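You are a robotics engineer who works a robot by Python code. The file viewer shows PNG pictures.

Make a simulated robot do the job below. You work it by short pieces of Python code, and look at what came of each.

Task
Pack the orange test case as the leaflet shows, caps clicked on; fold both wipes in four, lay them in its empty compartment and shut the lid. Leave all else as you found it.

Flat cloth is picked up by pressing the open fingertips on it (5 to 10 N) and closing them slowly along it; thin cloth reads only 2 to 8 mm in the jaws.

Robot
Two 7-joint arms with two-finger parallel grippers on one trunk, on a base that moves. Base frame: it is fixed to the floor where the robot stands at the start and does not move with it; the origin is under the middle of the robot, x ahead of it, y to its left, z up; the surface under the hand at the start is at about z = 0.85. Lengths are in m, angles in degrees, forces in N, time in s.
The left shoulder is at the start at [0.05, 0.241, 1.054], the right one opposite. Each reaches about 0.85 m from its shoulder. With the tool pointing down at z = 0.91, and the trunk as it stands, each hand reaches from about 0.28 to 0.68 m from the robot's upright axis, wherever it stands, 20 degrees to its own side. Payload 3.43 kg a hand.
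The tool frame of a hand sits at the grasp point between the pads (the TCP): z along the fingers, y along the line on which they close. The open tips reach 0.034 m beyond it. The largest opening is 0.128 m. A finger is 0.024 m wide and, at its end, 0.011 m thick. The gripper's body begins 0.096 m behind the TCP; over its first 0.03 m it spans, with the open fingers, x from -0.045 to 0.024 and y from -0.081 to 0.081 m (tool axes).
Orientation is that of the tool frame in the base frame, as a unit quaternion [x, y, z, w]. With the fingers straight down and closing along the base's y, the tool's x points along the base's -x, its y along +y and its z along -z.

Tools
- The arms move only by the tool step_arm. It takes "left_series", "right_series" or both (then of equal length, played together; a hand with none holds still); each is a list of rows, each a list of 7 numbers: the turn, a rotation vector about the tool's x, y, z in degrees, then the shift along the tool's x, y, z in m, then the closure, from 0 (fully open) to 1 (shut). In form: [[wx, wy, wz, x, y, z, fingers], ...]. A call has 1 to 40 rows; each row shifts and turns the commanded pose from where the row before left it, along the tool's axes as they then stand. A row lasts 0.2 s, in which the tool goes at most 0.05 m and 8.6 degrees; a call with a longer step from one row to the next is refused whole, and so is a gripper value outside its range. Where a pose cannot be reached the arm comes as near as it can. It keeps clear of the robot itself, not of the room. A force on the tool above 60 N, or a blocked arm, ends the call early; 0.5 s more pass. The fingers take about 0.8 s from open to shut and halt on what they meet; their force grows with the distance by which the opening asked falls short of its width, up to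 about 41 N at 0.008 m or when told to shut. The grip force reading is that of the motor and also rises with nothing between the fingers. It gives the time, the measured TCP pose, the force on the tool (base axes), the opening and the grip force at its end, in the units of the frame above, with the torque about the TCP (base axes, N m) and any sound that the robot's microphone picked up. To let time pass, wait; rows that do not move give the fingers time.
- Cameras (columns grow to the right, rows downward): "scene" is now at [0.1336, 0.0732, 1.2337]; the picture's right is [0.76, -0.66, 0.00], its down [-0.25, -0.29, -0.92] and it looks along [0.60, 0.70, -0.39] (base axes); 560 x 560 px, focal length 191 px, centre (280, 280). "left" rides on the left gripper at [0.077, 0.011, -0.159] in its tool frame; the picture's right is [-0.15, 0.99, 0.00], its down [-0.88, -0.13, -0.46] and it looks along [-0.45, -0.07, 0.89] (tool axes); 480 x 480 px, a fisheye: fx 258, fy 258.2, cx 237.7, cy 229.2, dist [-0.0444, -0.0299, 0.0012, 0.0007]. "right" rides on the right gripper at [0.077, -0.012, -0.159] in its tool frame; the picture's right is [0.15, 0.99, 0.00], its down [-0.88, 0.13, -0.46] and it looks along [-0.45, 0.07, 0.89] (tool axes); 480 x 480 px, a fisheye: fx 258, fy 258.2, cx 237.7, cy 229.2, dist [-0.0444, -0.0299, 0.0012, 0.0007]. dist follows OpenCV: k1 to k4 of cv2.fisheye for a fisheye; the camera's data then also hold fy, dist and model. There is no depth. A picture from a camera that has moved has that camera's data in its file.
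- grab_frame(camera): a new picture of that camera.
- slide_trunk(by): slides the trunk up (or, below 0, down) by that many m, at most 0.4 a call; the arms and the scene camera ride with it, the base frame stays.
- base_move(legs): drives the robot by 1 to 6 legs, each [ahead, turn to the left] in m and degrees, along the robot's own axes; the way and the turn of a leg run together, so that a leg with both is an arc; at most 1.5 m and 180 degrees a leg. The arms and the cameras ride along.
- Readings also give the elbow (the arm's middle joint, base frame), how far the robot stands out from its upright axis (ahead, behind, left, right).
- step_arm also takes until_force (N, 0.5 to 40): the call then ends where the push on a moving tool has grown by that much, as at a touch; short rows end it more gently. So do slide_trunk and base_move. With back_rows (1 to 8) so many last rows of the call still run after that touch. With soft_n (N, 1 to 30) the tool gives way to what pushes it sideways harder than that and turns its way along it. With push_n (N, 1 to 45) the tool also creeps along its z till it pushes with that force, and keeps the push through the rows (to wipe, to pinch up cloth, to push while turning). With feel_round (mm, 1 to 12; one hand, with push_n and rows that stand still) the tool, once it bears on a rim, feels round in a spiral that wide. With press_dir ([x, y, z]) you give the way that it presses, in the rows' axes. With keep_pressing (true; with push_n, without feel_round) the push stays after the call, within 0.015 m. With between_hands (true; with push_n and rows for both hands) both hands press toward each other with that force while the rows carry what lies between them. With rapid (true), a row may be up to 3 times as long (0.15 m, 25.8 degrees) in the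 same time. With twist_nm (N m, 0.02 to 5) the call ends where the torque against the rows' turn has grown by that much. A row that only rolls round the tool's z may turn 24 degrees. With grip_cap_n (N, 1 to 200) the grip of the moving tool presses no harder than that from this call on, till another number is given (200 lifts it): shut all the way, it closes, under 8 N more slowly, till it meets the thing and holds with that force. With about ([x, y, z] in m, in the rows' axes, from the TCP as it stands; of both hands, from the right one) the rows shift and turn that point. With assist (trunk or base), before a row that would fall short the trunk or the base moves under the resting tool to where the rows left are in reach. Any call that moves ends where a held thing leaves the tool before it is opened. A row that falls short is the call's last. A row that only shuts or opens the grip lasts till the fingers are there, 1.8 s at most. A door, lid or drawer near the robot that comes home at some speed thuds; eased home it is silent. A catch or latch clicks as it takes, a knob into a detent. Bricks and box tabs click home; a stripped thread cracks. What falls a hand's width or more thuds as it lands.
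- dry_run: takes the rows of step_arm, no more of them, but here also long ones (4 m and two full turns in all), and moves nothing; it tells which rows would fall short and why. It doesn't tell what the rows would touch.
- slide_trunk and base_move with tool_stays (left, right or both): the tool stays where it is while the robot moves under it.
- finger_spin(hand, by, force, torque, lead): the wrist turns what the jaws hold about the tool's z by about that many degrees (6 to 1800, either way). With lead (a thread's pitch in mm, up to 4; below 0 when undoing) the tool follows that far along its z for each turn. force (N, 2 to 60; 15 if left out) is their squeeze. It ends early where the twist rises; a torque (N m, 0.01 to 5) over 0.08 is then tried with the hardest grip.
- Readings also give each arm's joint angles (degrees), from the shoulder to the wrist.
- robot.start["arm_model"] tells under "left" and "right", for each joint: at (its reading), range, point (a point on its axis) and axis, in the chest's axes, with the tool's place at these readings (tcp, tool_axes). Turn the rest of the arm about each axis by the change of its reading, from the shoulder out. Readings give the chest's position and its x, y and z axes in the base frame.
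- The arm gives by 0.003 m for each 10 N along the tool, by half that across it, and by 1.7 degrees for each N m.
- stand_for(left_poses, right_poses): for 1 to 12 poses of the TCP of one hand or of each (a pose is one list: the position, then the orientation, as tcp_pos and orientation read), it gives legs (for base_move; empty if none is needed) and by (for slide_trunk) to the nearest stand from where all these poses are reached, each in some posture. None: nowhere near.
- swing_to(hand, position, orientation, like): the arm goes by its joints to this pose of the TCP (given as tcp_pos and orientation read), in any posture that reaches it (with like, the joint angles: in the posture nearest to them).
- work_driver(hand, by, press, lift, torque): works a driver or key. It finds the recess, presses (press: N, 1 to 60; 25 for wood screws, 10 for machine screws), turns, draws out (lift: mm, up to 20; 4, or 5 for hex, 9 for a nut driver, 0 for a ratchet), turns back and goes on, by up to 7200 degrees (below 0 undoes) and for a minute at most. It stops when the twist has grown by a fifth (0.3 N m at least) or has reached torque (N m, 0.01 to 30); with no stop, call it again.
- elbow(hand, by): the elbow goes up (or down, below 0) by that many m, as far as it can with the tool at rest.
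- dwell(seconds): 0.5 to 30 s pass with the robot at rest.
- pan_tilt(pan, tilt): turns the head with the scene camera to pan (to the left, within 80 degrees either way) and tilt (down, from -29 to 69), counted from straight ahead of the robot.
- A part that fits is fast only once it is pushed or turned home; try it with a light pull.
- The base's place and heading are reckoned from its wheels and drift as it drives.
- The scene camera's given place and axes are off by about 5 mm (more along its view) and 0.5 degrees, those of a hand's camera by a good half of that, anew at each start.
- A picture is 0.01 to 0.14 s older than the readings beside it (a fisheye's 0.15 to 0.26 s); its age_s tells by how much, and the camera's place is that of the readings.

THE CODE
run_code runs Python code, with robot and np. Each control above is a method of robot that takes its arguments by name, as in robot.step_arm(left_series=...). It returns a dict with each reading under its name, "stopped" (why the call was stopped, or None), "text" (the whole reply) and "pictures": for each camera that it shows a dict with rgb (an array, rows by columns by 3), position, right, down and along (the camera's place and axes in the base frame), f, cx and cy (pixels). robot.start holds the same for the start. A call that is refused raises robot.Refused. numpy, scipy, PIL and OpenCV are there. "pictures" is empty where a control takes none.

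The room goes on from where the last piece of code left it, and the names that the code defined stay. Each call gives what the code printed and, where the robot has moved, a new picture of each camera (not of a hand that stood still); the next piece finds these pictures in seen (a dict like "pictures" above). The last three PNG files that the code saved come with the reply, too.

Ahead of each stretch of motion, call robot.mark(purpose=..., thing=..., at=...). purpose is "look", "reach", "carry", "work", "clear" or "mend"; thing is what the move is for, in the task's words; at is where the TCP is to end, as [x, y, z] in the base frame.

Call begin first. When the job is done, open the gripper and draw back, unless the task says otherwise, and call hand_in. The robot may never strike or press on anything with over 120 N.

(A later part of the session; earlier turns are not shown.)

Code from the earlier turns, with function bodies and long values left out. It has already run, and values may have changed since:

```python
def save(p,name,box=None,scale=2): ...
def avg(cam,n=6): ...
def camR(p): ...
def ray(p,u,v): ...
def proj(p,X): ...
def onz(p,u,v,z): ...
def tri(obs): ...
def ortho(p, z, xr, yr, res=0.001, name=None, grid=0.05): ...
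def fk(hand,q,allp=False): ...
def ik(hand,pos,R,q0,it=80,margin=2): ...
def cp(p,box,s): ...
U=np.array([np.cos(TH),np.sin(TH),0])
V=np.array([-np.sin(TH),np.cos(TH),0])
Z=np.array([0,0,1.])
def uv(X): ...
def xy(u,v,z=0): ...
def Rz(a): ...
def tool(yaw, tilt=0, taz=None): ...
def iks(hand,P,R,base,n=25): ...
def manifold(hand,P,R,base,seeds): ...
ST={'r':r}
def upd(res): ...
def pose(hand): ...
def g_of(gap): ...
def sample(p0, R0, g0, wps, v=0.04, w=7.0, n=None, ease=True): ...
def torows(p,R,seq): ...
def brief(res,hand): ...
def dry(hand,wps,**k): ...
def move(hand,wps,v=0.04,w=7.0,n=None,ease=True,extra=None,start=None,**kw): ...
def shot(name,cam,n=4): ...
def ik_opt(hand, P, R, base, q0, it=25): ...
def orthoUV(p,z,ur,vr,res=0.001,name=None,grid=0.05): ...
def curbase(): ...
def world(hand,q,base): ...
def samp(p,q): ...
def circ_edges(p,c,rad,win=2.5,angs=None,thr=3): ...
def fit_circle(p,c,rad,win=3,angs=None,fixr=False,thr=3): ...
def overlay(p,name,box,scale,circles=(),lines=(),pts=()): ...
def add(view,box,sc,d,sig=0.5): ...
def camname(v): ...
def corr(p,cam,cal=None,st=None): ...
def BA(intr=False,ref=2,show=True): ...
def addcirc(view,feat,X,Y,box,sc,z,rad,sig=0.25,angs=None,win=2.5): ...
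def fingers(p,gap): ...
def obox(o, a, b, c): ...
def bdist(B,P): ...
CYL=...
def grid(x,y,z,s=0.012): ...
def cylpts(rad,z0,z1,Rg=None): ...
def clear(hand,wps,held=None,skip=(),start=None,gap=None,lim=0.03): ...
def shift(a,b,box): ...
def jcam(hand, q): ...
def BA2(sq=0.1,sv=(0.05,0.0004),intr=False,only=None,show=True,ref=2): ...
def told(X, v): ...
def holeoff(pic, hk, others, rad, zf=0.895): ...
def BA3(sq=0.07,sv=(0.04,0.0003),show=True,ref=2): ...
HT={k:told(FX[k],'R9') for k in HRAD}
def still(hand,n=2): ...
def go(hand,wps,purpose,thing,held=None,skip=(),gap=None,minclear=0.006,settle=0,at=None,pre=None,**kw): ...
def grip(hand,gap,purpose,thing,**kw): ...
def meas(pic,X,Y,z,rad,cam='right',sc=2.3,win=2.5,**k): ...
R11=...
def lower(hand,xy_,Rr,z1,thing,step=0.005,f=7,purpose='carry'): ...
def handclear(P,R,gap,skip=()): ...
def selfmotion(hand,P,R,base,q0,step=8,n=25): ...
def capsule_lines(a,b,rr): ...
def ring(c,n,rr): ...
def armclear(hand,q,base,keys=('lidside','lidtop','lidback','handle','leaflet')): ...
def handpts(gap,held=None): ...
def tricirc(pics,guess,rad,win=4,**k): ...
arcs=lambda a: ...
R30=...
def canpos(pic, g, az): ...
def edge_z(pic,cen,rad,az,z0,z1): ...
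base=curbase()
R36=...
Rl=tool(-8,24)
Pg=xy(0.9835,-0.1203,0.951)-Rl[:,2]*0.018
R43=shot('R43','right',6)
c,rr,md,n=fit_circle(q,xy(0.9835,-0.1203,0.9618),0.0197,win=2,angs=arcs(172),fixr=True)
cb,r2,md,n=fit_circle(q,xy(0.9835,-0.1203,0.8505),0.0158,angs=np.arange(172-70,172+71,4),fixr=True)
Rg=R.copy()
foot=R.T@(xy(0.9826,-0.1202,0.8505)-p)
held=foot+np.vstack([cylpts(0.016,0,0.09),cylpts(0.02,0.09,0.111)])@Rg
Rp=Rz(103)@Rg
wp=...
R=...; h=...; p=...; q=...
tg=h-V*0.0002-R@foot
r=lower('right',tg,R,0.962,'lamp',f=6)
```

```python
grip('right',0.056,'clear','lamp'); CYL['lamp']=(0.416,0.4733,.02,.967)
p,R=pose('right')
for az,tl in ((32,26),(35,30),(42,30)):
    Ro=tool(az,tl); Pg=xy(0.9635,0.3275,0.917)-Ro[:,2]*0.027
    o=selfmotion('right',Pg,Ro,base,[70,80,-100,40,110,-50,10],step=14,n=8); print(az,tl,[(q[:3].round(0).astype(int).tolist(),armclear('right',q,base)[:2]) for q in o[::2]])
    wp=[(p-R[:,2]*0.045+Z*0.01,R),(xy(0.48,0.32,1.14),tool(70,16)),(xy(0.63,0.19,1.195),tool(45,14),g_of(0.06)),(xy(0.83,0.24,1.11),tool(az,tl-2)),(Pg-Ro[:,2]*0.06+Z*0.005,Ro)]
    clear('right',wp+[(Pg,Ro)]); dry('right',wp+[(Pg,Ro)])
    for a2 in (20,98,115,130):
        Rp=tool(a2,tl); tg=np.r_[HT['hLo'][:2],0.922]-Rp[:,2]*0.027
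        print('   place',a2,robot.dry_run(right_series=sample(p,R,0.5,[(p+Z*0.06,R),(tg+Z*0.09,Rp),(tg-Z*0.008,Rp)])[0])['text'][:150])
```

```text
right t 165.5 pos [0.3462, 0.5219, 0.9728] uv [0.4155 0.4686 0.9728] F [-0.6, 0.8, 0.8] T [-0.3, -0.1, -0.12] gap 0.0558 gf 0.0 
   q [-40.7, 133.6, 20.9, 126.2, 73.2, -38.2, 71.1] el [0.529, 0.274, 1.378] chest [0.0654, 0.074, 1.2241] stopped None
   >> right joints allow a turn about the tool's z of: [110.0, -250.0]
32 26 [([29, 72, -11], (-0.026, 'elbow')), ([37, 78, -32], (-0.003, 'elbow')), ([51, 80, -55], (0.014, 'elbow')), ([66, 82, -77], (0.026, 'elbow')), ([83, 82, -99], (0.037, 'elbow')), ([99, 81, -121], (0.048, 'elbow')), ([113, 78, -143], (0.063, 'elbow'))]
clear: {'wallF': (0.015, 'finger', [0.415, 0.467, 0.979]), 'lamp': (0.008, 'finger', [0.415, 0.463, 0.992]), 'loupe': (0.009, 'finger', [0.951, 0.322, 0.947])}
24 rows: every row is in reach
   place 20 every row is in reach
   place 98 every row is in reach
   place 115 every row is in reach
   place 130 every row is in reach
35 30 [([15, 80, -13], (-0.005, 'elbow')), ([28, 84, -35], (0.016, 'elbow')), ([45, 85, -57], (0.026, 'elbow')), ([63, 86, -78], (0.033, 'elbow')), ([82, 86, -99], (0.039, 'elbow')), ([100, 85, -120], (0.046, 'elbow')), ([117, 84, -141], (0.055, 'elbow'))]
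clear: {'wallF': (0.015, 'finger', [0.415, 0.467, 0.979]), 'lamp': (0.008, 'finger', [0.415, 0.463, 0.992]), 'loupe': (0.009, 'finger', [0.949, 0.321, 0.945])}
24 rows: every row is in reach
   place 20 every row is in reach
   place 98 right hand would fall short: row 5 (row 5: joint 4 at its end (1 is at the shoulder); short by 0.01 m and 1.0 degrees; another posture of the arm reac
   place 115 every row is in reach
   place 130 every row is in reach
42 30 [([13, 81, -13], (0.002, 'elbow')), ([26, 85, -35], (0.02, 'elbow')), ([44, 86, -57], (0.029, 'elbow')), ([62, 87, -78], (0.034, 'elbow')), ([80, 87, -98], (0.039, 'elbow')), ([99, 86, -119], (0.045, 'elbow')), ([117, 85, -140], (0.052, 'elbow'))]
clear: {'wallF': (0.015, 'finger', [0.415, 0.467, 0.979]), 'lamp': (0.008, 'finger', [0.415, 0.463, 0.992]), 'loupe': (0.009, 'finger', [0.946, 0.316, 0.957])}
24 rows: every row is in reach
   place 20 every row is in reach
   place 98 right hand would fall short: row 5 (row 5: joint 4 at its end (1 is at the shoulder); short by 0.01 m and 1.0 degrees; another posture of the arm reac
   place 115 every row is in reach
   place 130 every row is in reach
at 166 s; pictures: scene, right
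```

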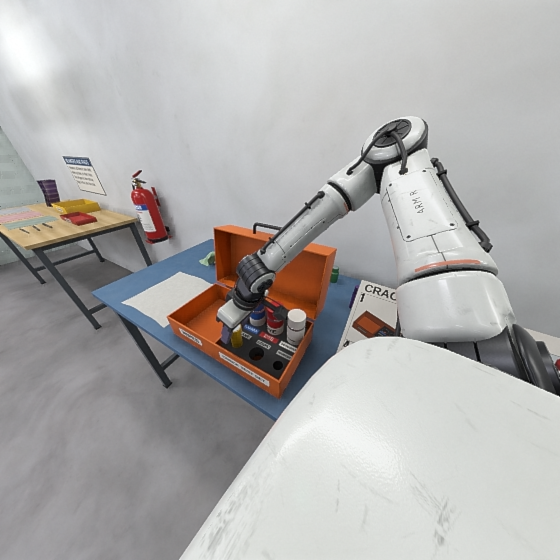

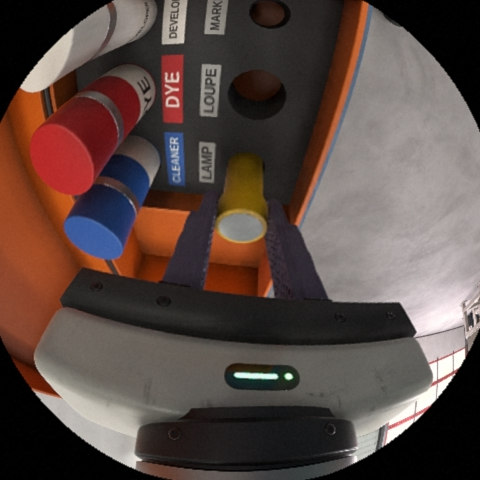

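```python
az,tl=34,27; Ro=tool(az,tl); Pg=xy(0.9635,0.3275,0.917)-Ro[:,2]*0.027
wp=[(p-R[:,2]*0.045+Z*0.01,R),(xy(0.48,0.32,1.14),tool(70,16)),(xy(0.63,0.19,1.195),tool(45,14),g_of(0.06)),(xy(0.83,0.24,1.11),tool(az,tl-2)),(Pg-Ro[:,2]*0.05+Z*0.005,Ro)]
r=go('right',wp,'reach','loupe',settle=4)
if r:
    print(armclear('right',r['right_joint angles'],curbase()))
    R45=shot('R45','right',6); Xo=tricirc([R11,R30,R36,R45],xy(0.9635,0.3275,0.925),0.0125,win=3); Xo=tricirc([R11,R30,R36,R45],Xo,0.0125,win=1.5)
    overlay(corr(R45,'right'),'a.png',(180,110,310,240),8,circles=[(Xo,.0165),(np.r_[Xo[:2],.8505],.021),(np.r_[Xo[:2],.903],.021)])
```

```text
clear: {'wallF': (0.015, 'finger', [0.415, 0.467, 0.979]), 'lamp': (0.008, 'finger', [0.415, 0.463, 0.991])}
right t 171.0 pos [0.8792, 0.4401, 0.9909] uv [0.9319 0.3135 0.9909] F [1.6, 0.2, 0.0] T [-0.34, 0.21, 0.05] gap 0.0587 gf 0.1 
   q [46.9, 89.9, -51.6, 59.3, 80.1, -61.8, 27.6] el [0.617, 0.136, 1.222] chest [0.0653, 0.0739, 1.2243] stopped None
   >> right joints allow a turn about the tool's z of: [140.0, -200.0]
   err mm [-0.4  1.2  0.3] deg [-0.24  0.05  0.29]
(0.046, 'elbow', 'leaflet')
[0.9598 0.3249 0.9296] [[0.2, -0.6], [-0.5, 0.0], [-0.7, 0.1], [1.0, -0.3]] [(np.float64(0.013), np.float64(0.12), [0.9618, 0.329]), (np.float64(0.0131), np.float64(0.13), [0.9623, 0.3288]), (np.float64(0.0133), np.float64(0.13), [0.9671, 0.3302]), (np.float64(0.0132), np.float64(0.13), [0.9648, 0.3268])]
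[0.9598 0.325  0.9296] [[0.2, -0.6], [-0.5, 0.0], [-0.7, 0.1], [1.0, -0.3]] [(np.float64(0.0127), np.float64(0.12), [0.96, 0.3256]), (np.float64(0.0128), np.float64(0.12), [0.9592, 0.3246]), (np.float64(0.0127), np.float64(0.11), [0.959, 0.325]), (np.float64(0.0128), np.float64(0.12), [0.9607, 0.3244])]
at 171 s; pictures: scene, right, a.png
```

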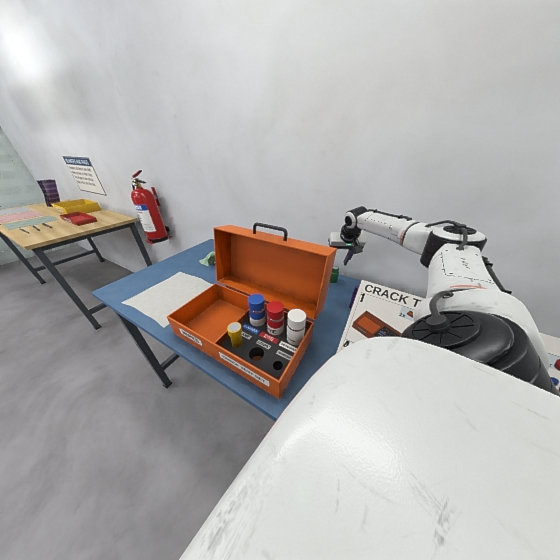

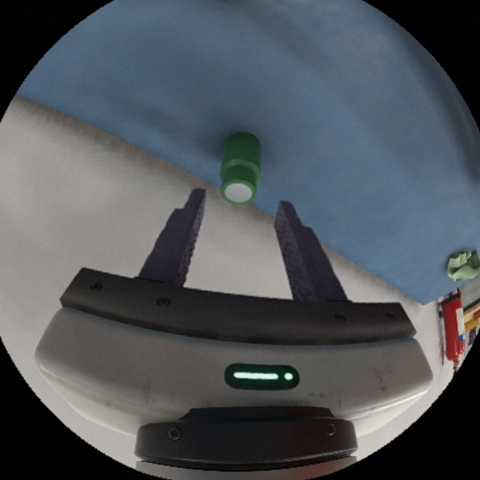

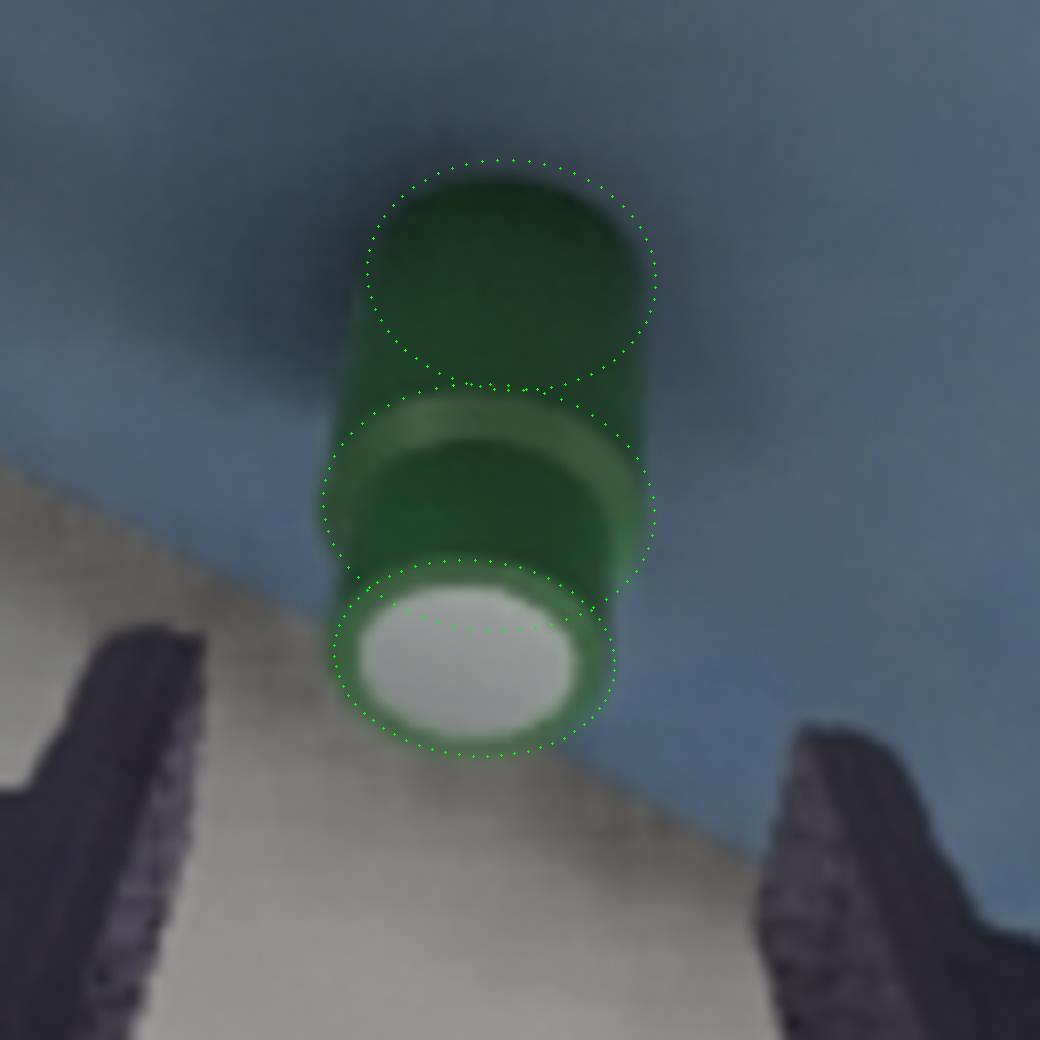

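```python
Lo=xy(0.9608,0.3248,0.921); Pg=Lo-Ro[:,2]*0.026
print('tip low corner',(Pg+Ro@[0.012,0,0.034])[2])
qq=np.array(ST['r']['right_joint angles']); p,R=pose('right'); base=curbase(); Rb=Rz(base[2]); o_=np.array([base[0],base[1],base[3]])
for P_,S_,g in sample(p,R,1,[(Pg,Ro)],v=0.015)[1]:
    qq,e=ik('right',Rb.T@(P_-o_),Rb.T@S_,qq); ac=armclear('right',qq,base); print(qq.round(0),ac)
if ac[0]>0.012:
    r=go('right',[(Pg,Ro,g_of(0.054))],'reach','loupe',v=0.012,skip=('loupe',),until_force=10)
    print(armclear('right',r['right_joint angles'],curbase()))
    if not r['stopped']:
        grip('right',None,'reach','loupe',grip_cap_n=30); R46=shot('R46','right',6); q=corr(R46,'right'); p,R=pose('right')
        c,rr,md,n=fit_circle(q,np.r_[Lo[:2],0.9296],0.0128,win=2); print(uv(c).round(4),rr,md)
        cb,r2,md,n=fit_circle(q,np.r_[Lo[:2],0.8505],0.0205,angs=np.arange(214-70,214+71,4),fixr=True,win=3); print('foot',uv(cb).round(4),md)
        overlay(q,'a.png',(180,110,310,270),7,circles=[(c,rr),(cb,r2)])
```

```text
tip low corner 0.9084240618096185
[ 47.  89. -52.  58.  80. -61.  27.] (0.043, 'elbow', 'leaflet')
[ 46.  87. -52.  56.  80. -60.  26.] (0.037, 'elbow', 'leaflet')
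[ 46.  86. -52.  53.  80. -58.  25.] (0.03, 'elbow', 'leaflet')
[ 46.  84. -52.  50.  80. -57.  24.] (0.023, 'elbow', 'leaflet')
[ 46.  83. -53.  49.  80. -57.  23.] (0.02, 'elbow', 'leaflet')
clear: {}
right t 173.6 pos [0.8969, 0.4488, 0.9443] uv [0.9506 0.3196 0.9443] F [1.2, 1.0, 0.9] T [-0.56, 0.21, 0.09] gap 0.0558 gf 0.0 
   q [45.7, 82.8, -51.9, 48.6, 79.8, -56.9, 22.9] el [0.614, 0.163, 1.195] chest [0.0653, 0.074, 1.2243] stopped None
   >> right joints allow a turn about the tool's z of: [150.0, -190.0]
   err mm [0.4 0.  0.1] deg [ 0.   -0.08 -0.05]
(0.019, 'elbow', 'leaflet')
right t 175.3 pos [0.897, 0.4488, 0.9445] uv [0.9507 0.3196 0.9445] F [1.3, 0.8, 0.6] T [-0.48, 0.25, 0.07] gap 0.0328 gf 24.6 
   q [45.7, 82.9, -51.9, 48.7, 79.8, -56.9, 22.9] el [0.614, 0.163, 1.195] chest [0.0654, 0.074, 1.2243] stopped None
   >> right joints allow a turn about the tool's z of: [150.0, -190.0]
[0.9608 0.324  0.9296] 0.012936529172741188 0.13445010726157558
foot [0.9625 0.3248 0.8505] 0.1563691138163572
at 175 s; pictures: scene, right, a.png
```

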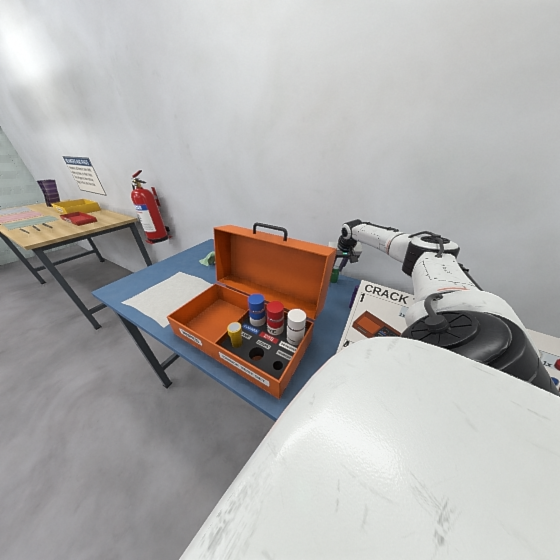

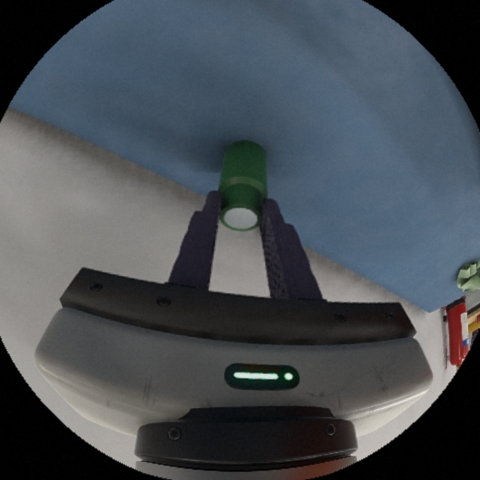

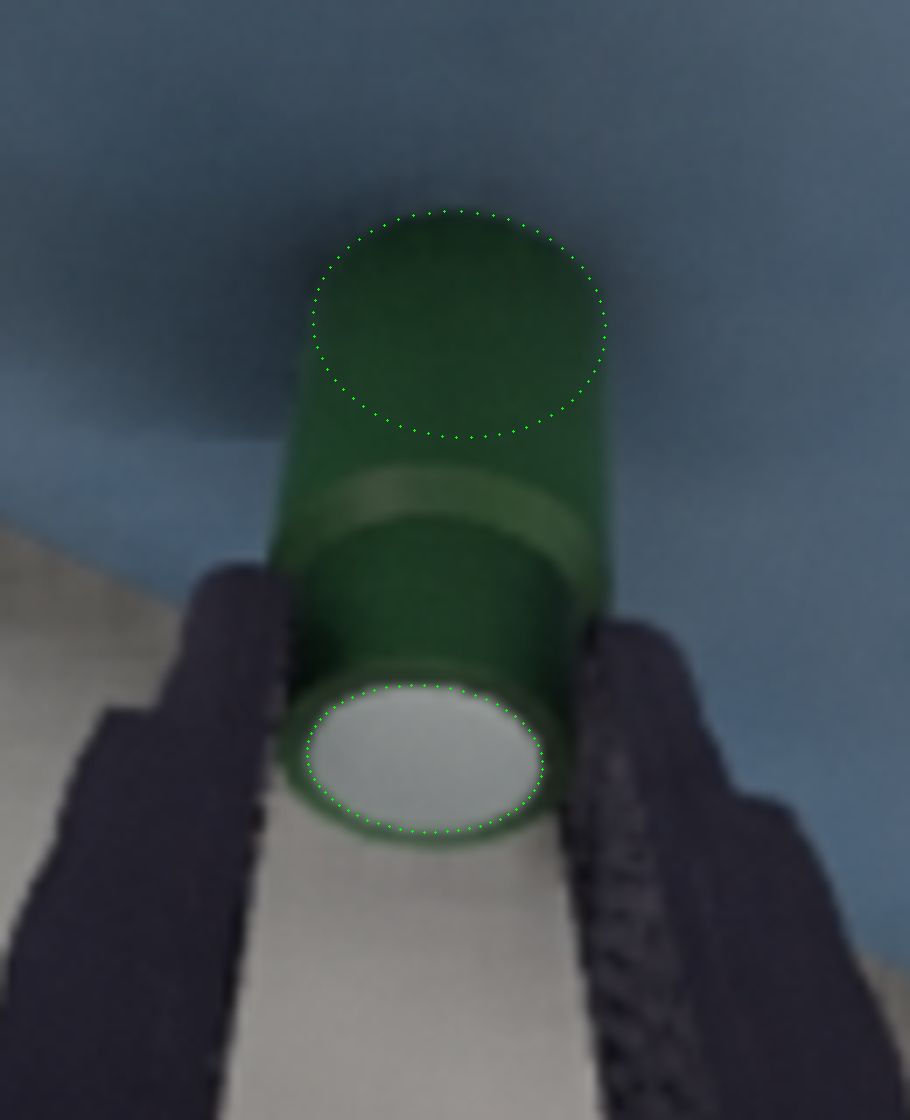

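```python
Rg=R.copy(); foot=R.T@(xy(0.9621,0.3246,0.8505)-p); held=foot+np.vstack([cylpts(0.0205,0,0.055),cylpts(0.017,0.055,0.08)])@Rg
Rp=Rz(110-34)@Rg; tg=HT['hLo']+Z*0.008-Rp@foot
wp=[(p+Z*0.06-Rg[:,2]*0.015,R),(xy(0.82,0.245,1.15),tool(36,25)),(xy(0.63,0.205,1.235),tool(55,17)),(xy(0.49,0.30,1.17),tool(85,15)),(xy(0.43,0.38,1.085),tool(104,23)),(tg+Z*0.035,Rp),(tg,Rp)]
r=go('right',wp,'carry','loupe',held=held,skip=('loupe',),gap=0.034,settle=4,at=tg-Z*0.052,v=0.035)
if r and not r['stopped']:
    R47=shot('R47','right',6); q=corr(R47,'right'); p,R=pose('right')
    h=holeoff(R47,'hLo',['hM'],0.0221,zf=0.899); print(uv(h),uv(p+R@foot))
    overlay(q,'a.png',(195,110,295,240),8,circles=[(h,.0221),(p+R@foot,.0205),(p+R@Rg.T@(xy(0.9608,0.324,0.9296)-R46['tcp'][0]),.0129)])
```

```text
clear: {'leaflet': (0.022, 'held', [0.589, 0.22, 1.228]), 'wallF': (0.029, 'held', [0.417, 0.389, 1.018])}
right t 181.6 pos [0.3589, 0.4432, 1.0009] uv [0.4171 0.3889 1.0009] F [1.7, 0.2, 0.0] T [-0.13, 0.11, 0.03] gap 0.0328 gf 24.4 
   q [-10.1, 99.6, 3.2, 141.5, 73.5, -56.0, 38.6] el [0.613, 0.145, 1.272] chest [0.0654, 0.074, 1.2239] stopped None
   >> right joints allow a turn about the tool's z of: [140.0, -250.0]
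   err mm [-0.4  0.3 -0. ] deg [-0.02 -0.04 -0.13]
   hM [-0.6  0.5  0.2] 0.014 0.11
[0.41481413 0.40136376 0.899     ] [0.41507737 0.40114842 0.90689385]
at 182 s; pictures: scene, right, a.png
```

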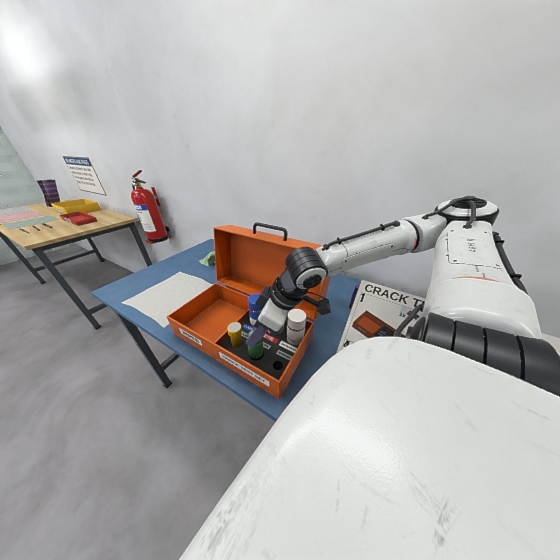

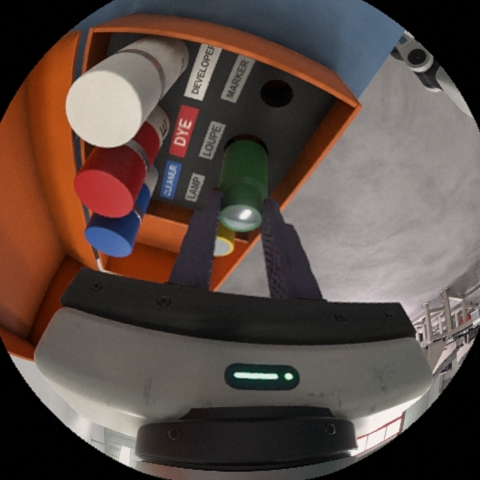

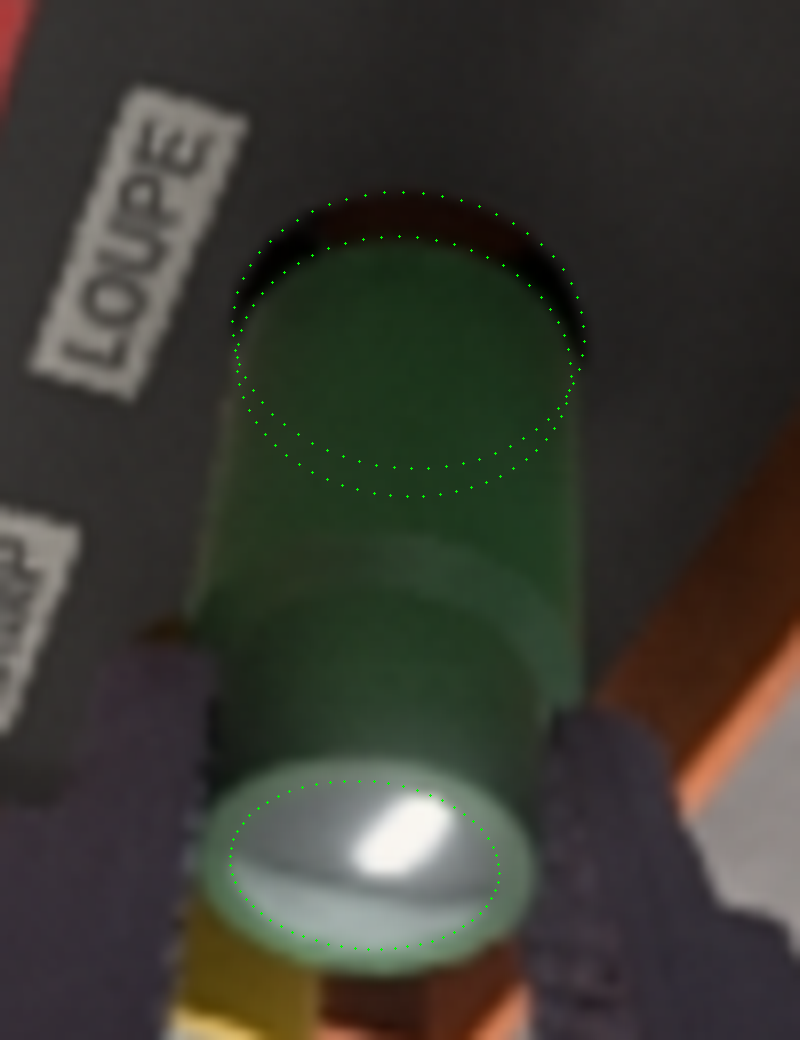

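```python
tg=h+V*0.0002-R@foot
b=clear('right',[(np.r_[tg[:2],0.949],R)],gap=0.048,skip=('loupe',))
if min(v[0] for v in b.values())>0.004: r=lower('right',tg,R,0.939,'loupe',f=6)
```

```text
clear: {'wallF': (0.011, 'finger', [0.417, 0.389, 0.954]), 'canW': (0.025, 'body', [0.417, 0.389, 0.949])}
right t 184.7 pos [0.3587, 0.4441, 0.9488] uv [0.417  0.3899 0.9488] F [0.1, 1.8, 0.5] T [-0.4, -0.16, -0.03] gap 0.0328 gf 24.2 
   q [-29.8, 102.7, 8.8, 139.7, 59.5, -47.0, 46.7] el [0.61, 0.168, 1.276] chest [0.0653, 0.0738, 1.2239] stopped stopped in row 12 (right hand): the force on the tool changed by as much as was asked; the commanded pose now lies on the row's line, as far along as the tool got
   >> right joints allow a turn about the tool's z of: [130.0, -300.0]
   >> stopped in row 12 (right hand): the force on the tool changed by as much as was asked; the commanded pose now lies on the row's line, as far along as the tool got
at 185 s; pictures: scene, right
```

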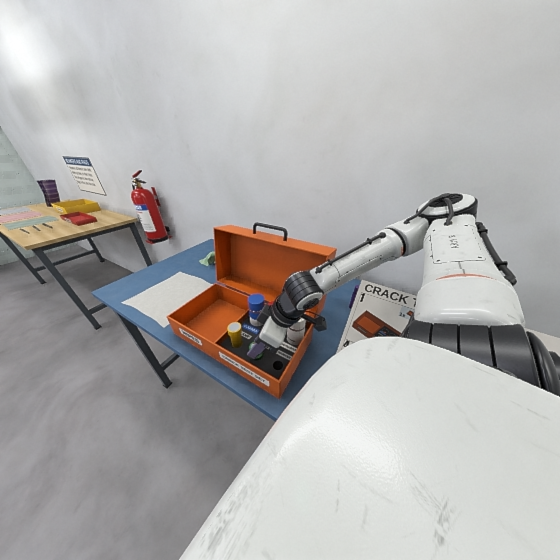

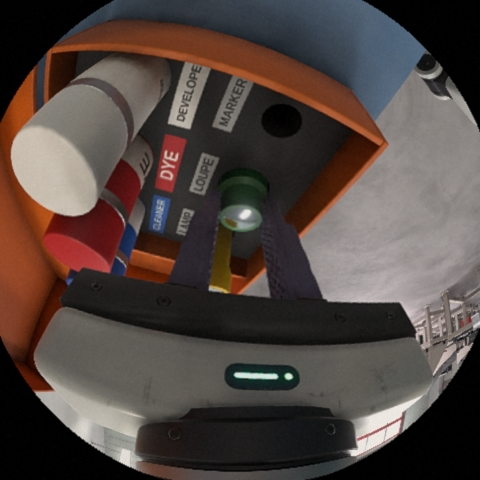

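```python
grip('right',0.048,'clear','loupe'); CYL['loupe']=(0.415,0.4013,.018,.935)
p,R=pose('right')
wp=[(p+Z*0.045-R[:,2]*0.01,R),(xy(0.47,0.32,1.12),tool(104,14)),(xy(0.62,0.195,1.195),tool(98,8,25)),(xy(0.78,0.195,1.125),tool(98,3,20),g_of(0.05)),(xy(0.8105,0.2027,1.015),tool(98))]
r=go('right',wp,'reach','marker',settle=4,minclear=0.004)
if r:
    R48=shot('R48','right',6); q=corr(R48,'right'); c,rr,md,n=fit_circle(q,xy(0.8105,0.2027,0.957),0.0108,win=3); print(uv(c),rr,md)
    cb,r2,md,n=fit_circle(q,xy(0.8105,0.2027,0.8505),0.0127,angs=np.arange(-82-70,-82+71,4),fixr=True,win=3); print('foot',uv(cb).round(4),md)
    overlay(q,'a.png',(195,130,295,240),9,circles=[(c,rr),(cb,r2)])
```

```text
right t 185.4 pos [0.3587, 0.4441, 0.9488] uv [0.417  0.3899 0.9488] F [-0.2, 2.1, -0.6] T [-0.42, -0.16, -0.03] gap 0.0475 gf 0.0 
   q [-29.7, 102.7, 8.8, 139.7, 59.5, -47.1, 46.7] el [0.61, 0.168, 1.276] chest [0.0654, 0.074, 1.2239] stopped None
   >> right joints allow a turn about the tool's z of: [130.0, -300.0]
clear: {'wallF': (0.012, 'finger', [0.417, 0.39, 0.956]), 'loupe': (0.006, 'finger', [0.417, 0.389, 0.968]), 'mirror': (0.026, 'finger', [0.81, 0.203, 1.015])}
right t 190.1 pos [0.7745, 0.3131, 1.0138] uv [0.8105 0.2023 1.0138] F [0.9, 2.5, 0.3] T [-0.67, 0.05, 0.01] gap 0.0508 gf 0.1 
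   q [43.5, 108.6, -57.9, 76.1, 106.2, -80.8, -38.8] el [0.606, 0.066, 1.291] chest [0.0653, 0.074, 1.2235] stopped None
   >> right joints allow a turn about the tool's z of: [230.0, -130.0]
   err mm [ 0.1 -0.4 -1.2] deg [ 0.26 -0.23  0.19]
[0.81225994 0.20227066 0.957     ] 0.009957589613827568 0.2554043307102427
foot [0.8121 0.2017 0.8505] 0.11899524332240806
at 190 s; pictures: scene, right, a.png
```

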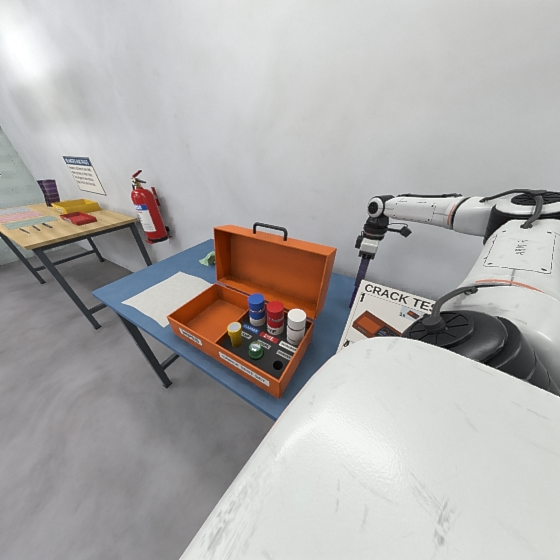

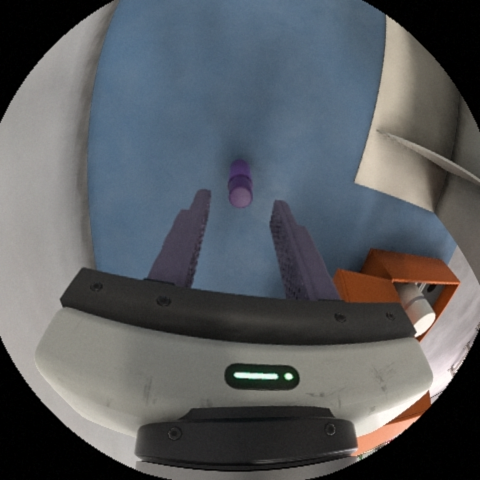

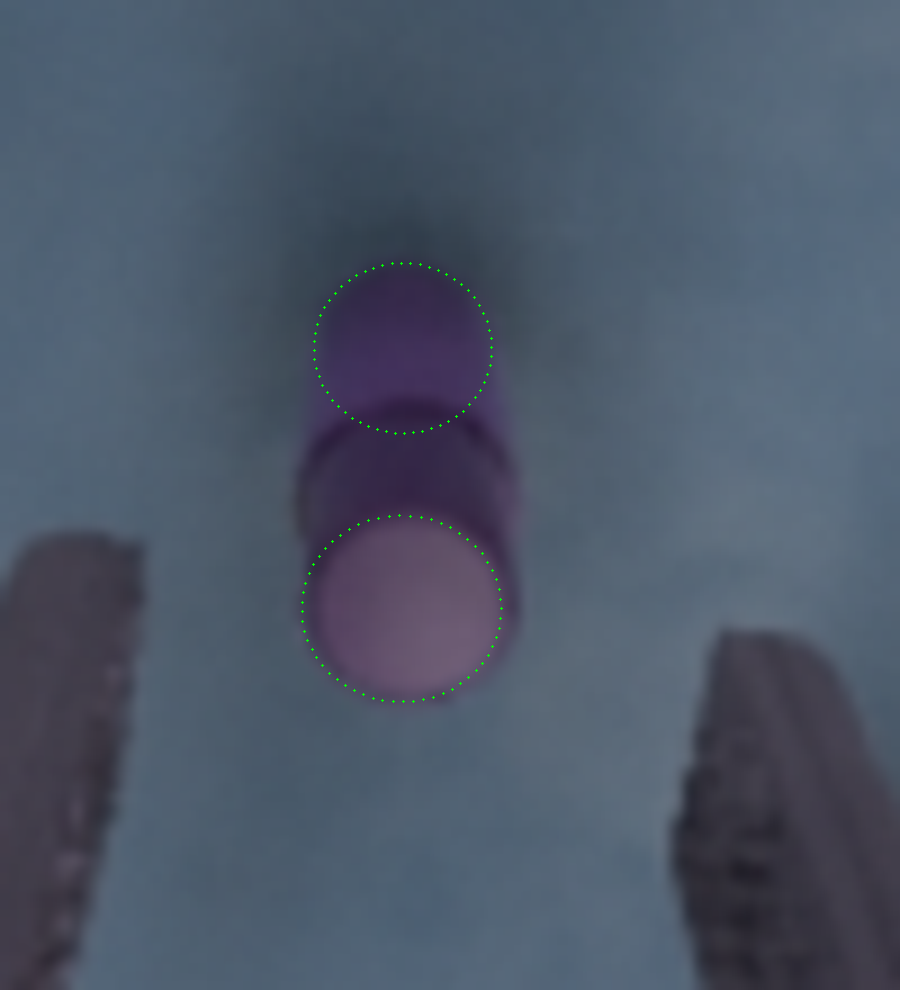

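```python
t=xy(0.8117,0.2023)
r=go('right',[(np.r_[t[:2],0.963],tool(98),g_of(0.045))],'reach','marker',v=0.022,skip=('mirror',))
grip('right',None,'reach','marker',grip_cap_n=25); R49=shot('R49','right',6); q=corr(R49,'right'); p,R=pose('right')
cb,r2,md,n=fit_circle(q,np.r_[t[:2],0.8505],0.0127,angs=np.arange(-82-70,-82+71,4),fixr=True,win=3); print('foot',uv(cb).round(4),md)
overlay(q,'a.png',(195,130,295,250),8,circles=[(cb,r2),(np.r_[t[:2],0.957],0.011)])
Rg=R.copy(); foot=R.T@(cb-p); print(foot); held=foot+cylpts(0.0127,0,0.107)@Rg
Rp=Rg; tg=HT['hM']+Z*0.008-Rp@foot
if 0.016<ST['r']['right_finger_gap']<0.026:
    wp=[(p+Z*0.07,R),(xy(0.76,0.205,1.17),tool(98,5,20)),(xy(0.62,0.225,1.255),tool(98,10,25)),(xy(0.48,0.30,1.18),tool(98,4,60)),(tg+Z*0.06,Rp),(tg,Rp)]
    r=go('right',wp,'carry','marker',held=held,skip=('mirror',),gap=0.024,settle=4,at=tg-Z*0.052,v=0.035)
    if r and not r['stopped']:
        R50=shot('R50','right',6); q=corr(R50,'right'); p,R=pose('right')
        c,rr,md,n=fit_circle(q,HT['hM'],0.0139,angs=np.arange(-82-70,-82+71,4),fixr=True,win=2,thr=1.5); print('hole',uv(c),md,n,uv(HT['hM']),uv(p+R@foot))
        overlay(q,'b.png',(195,130,295,250),8,circles=[(HT['hM'],.0139),(p+R@foot,.0127)])
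```

```text
clear: {}
right t 191.3 pos [0.7751, 0.3138, 0.9629] uv [0.8112 0.2029 0.9629] F [0.6, 0.4, 1.2] T [-0.15, -0.02, -0.04] gap 0.0446 gf 0.0 
   q [42.5, 105.7, -64.4, 74.9, 107.4, -73.9, -39.0] el [0.61, 0.077, 1.278] chest [0.0654, 0.0739, 1.2235] stopped None
   >> right joints allow a turn about the tool's z of: [210.0, -130.0]
   err mm [-0.5  0.5 -0.1] deg [-0.11  0.4  -0.3 ]
right t 193.0 pos [0.775, 0.3138, 0.963] uv [0.8111 0.2029 0.963 ] F [0.4, 0.8, 0.8] T [-0.3, -0.01, 0.06] gap 0.0205 gf 23.7 
   q [42.5, 105.7, -64.3, 74.9, 107.4, -73.9, -39.0] el [0.61, 0.077, 1.278] chest [0.0654, 0.074, 1.2235] stopped None
   >> right joints allow a turn about the tool's z of: [210.0, -130.0]
foot [0.8116 0.2016 0.8505] 0.18106131470309644
[ 0.00085757 -0.00127563  0.11249768]
clear: {'wallR': (0.02, 'held', [0.414, 0.33, 1.019])}
right t 198.5 pos [0.3638, 0.3831, 1.0193] uv [0.4136 0.3287 1.0193] F [0.1, 0.2, 1.2] T [-0.27, -0.18, 0.08] gap 0.0205 gf 22.7 
   q [-17.3, 132.0, 10.4, 135.1, 114.0, -55.1, 39.1] el [0.537, 0.198, 1.419] chest [0.0654, 0.074, 1.2243] stopped None
   >> right joints allow a turn about the tool's z of: [140.0, -220.0]
   err mm [-0.  -1.2 -0. ] deg [ 0.42 -0.21  0.41]
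hole [0.41482858 0.32828133 0.89883513] 0.18585232648010525 36 [0.41419144 0.32866262 0.89883513] [0.41455836 0.32822497 0.90679728]
at 199 s; pictures: scene, right, a.png, b.png
```

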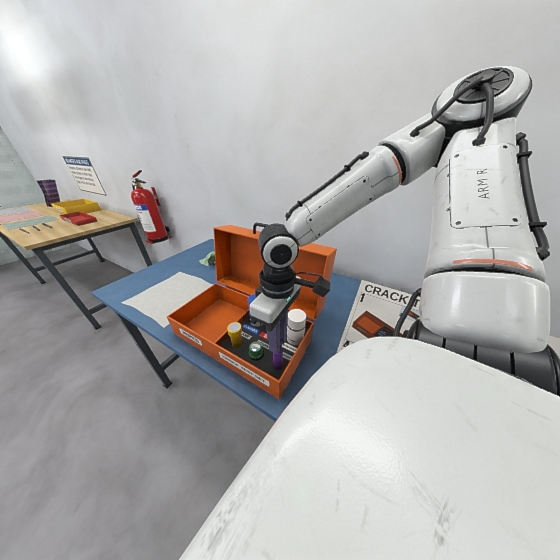

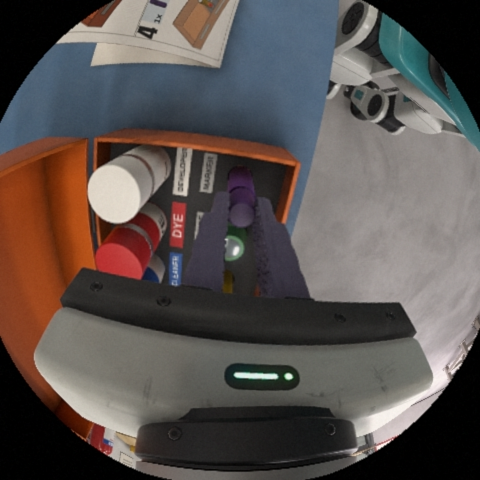

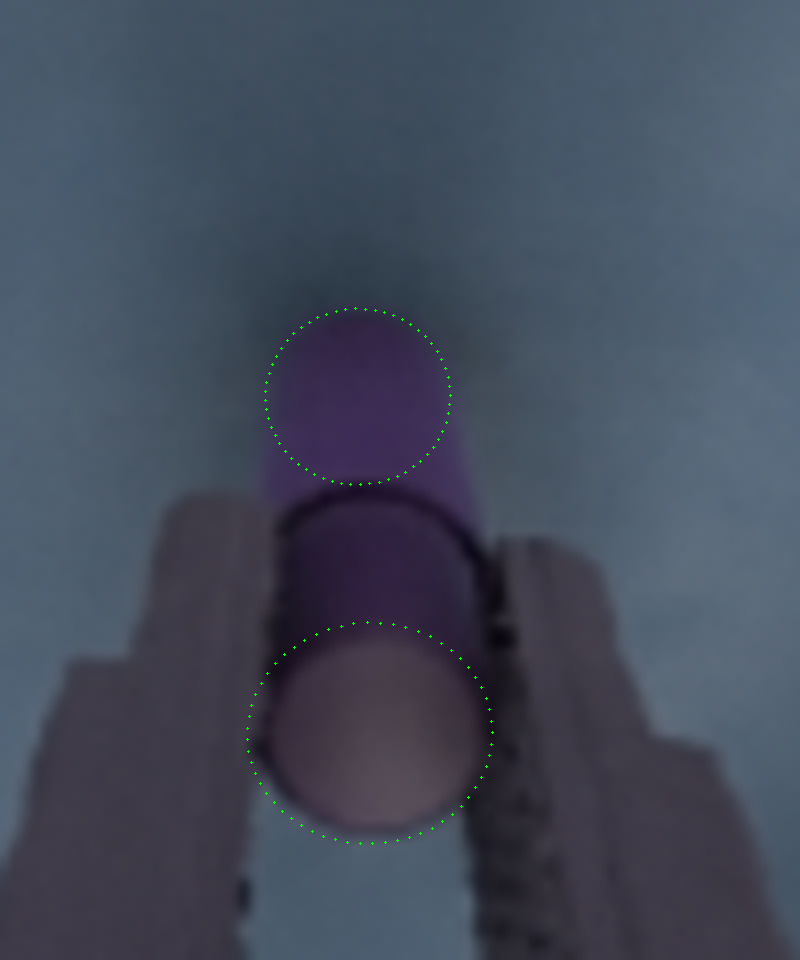

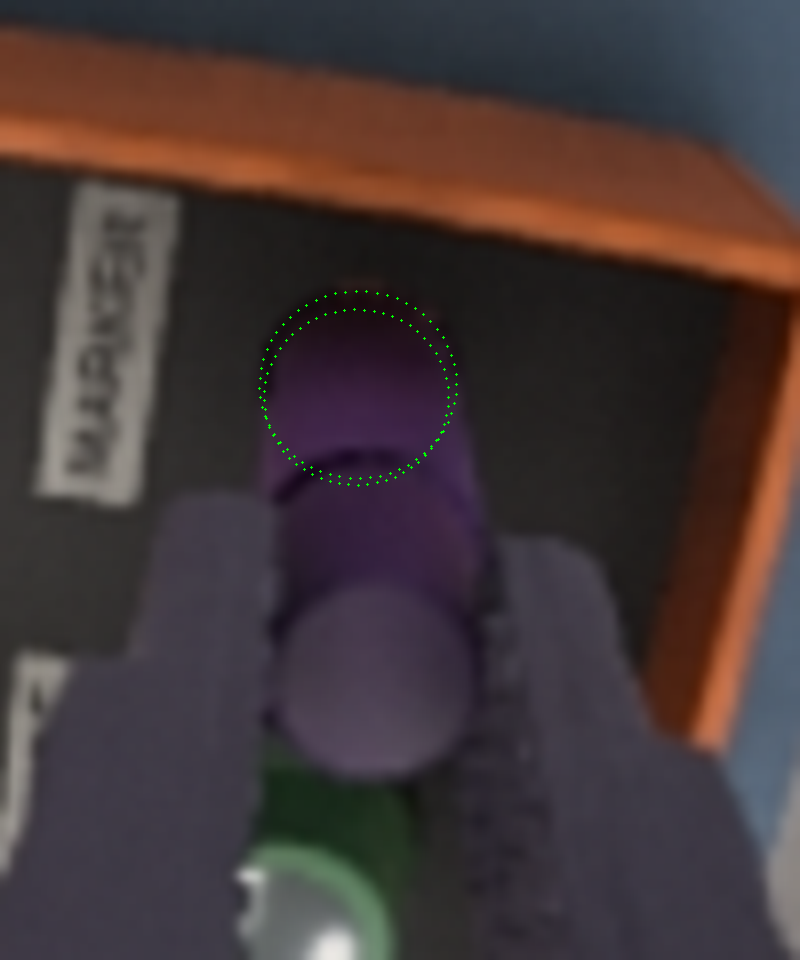

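```python
r=lower('right',p,R,0.96,'marker',f=5.5,step=0.005)
R51=shot('R51','right',4); save(np.hstack([R50['rgb'][130:260,195:295],R51['rgb'][130:260,195:295]]),'a.png',None,6)
```

```text
right t 201.1 pos [0.3637, 0.3829, 0.9786] uv [0.4134 0.3286 0.9786] F [1.1, 1.4, 1.0] T [-0.38, 0.04, -0.1] gap 0.0205 gf 24.1 
   q [-26.1, 130.4, 11.0, 135.6, 104.1, -50.9, 45.2] el [0.542, 0.224, 1.399] chest [0.0652, 0.0738, 1.2242] stopped stopped in row 11 (right hand): the force on the tool changed by as much as was asked; the commanded pose now lies on the row's line, as far along as the tool got
   >> right joints allow a turn about the tool's z of: [130.0, -220.0]
   >> stopped in row 11 (right hand): the force on the tool changed by as much as was asked; the commanded pose now lies on the row's line, as far along as the tool got
at 201 s; pictures: scene, right, a.png
```

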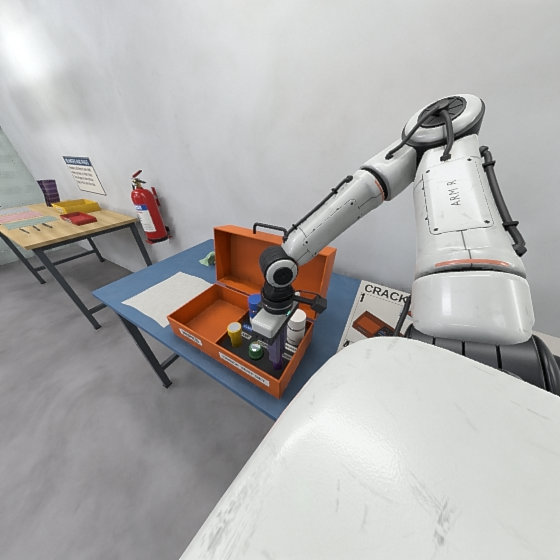

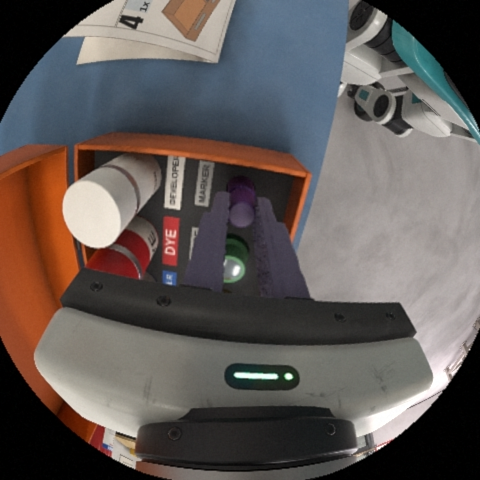

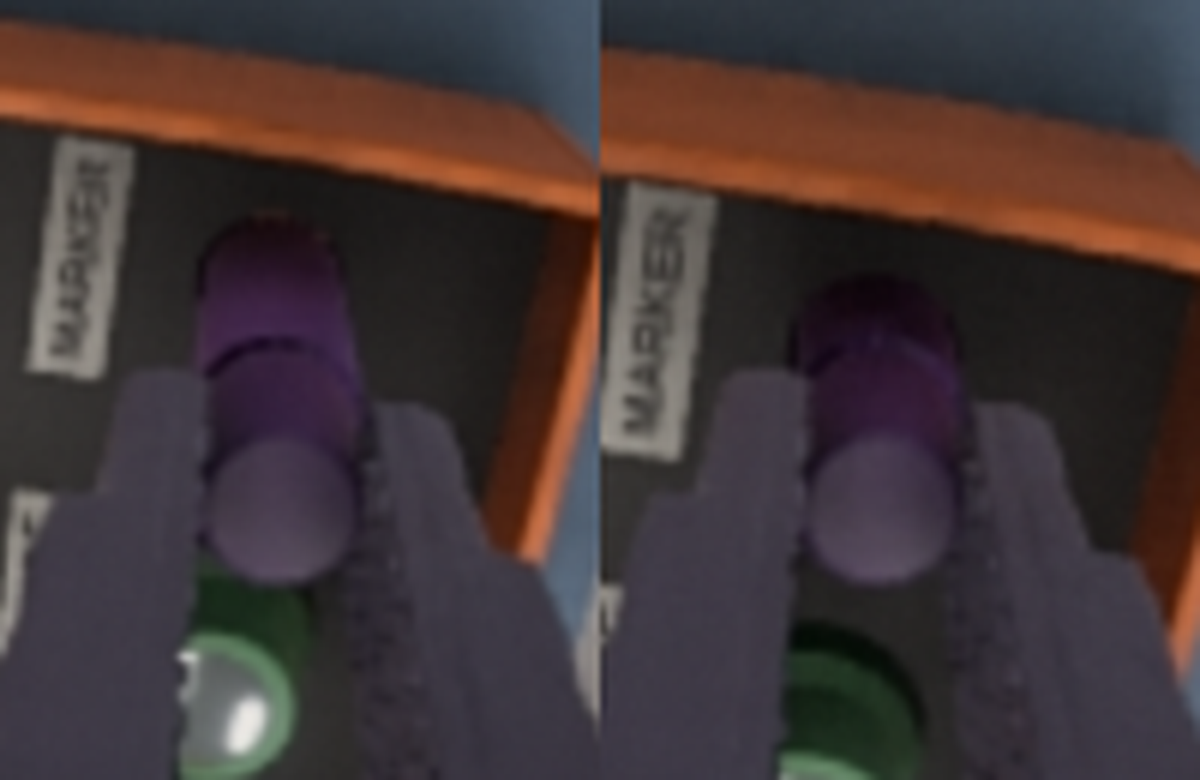

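```python
grip('right',0.04,'clear','marker'); CYL['mirror']=(0.414,0.3286,.013,.963)
p,R=pose('right')
r=go('right',[(p+Z*0.05,R),(xy(0.40,0.40,1.19),tool(92),g_of(0.05))],'clear','marker',settle=3)
S52=shot('S52','scene',8); R52=shot('R52','right',6); save(S52,'a.png',(90,210,360,410),4); save(R52,'b.png',None,2.3)
```

```text
right t 202.1 pos [0.3639, 0.3829, 0.9786] uv [0.4136 0.3285 0.9786] F [0.7, 1.3, 0.3] T [-0.5, -0.03, -0.09] gap 0.0396 gf 0.0 
   q [-26.1, 130.1, 11.0, 135.2, 104.7, -51.1, 44.4] el [0.544, 0.224, 1.398] chest [0.0653, 0.074, 1.2243] stopped None
   >> right joints allow a turn about the tool's z of: [130.0, -220.0]
clear: {'wallR': (0.028, 'finger', [0.414, 0.329, 0.985]), 'wallF': (0.026, 'finger', [0.414, 0.329, 0.985]), 'mirror': (0.006, 'finger', [0.414, 0.329, 0.985])}
right t 204.3 pos [0.3396, 0.4527, 1.19] uv [0.3993 0.401  1.19  ] F [1.4, 1.3, -2.5] T [-0.26, 0.16, 0.04] gap 0.0486 gf 0.1 
   q [-21.3, 134.5, 40.3, 108.0, 132.2, -86.9, 38.0] el [0.521, 0.214, 1.43] chest [0.0653, 0.074, 1.2244] stopped None
   >> right joints allow a turn about the tool's z of: [140.0, -220.0]
   err mm [-0.8  0.9  0. ] deg [-0.16 -0.   -0.06]
at 204 s; pictures: scene, right, a.png, b.png
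```

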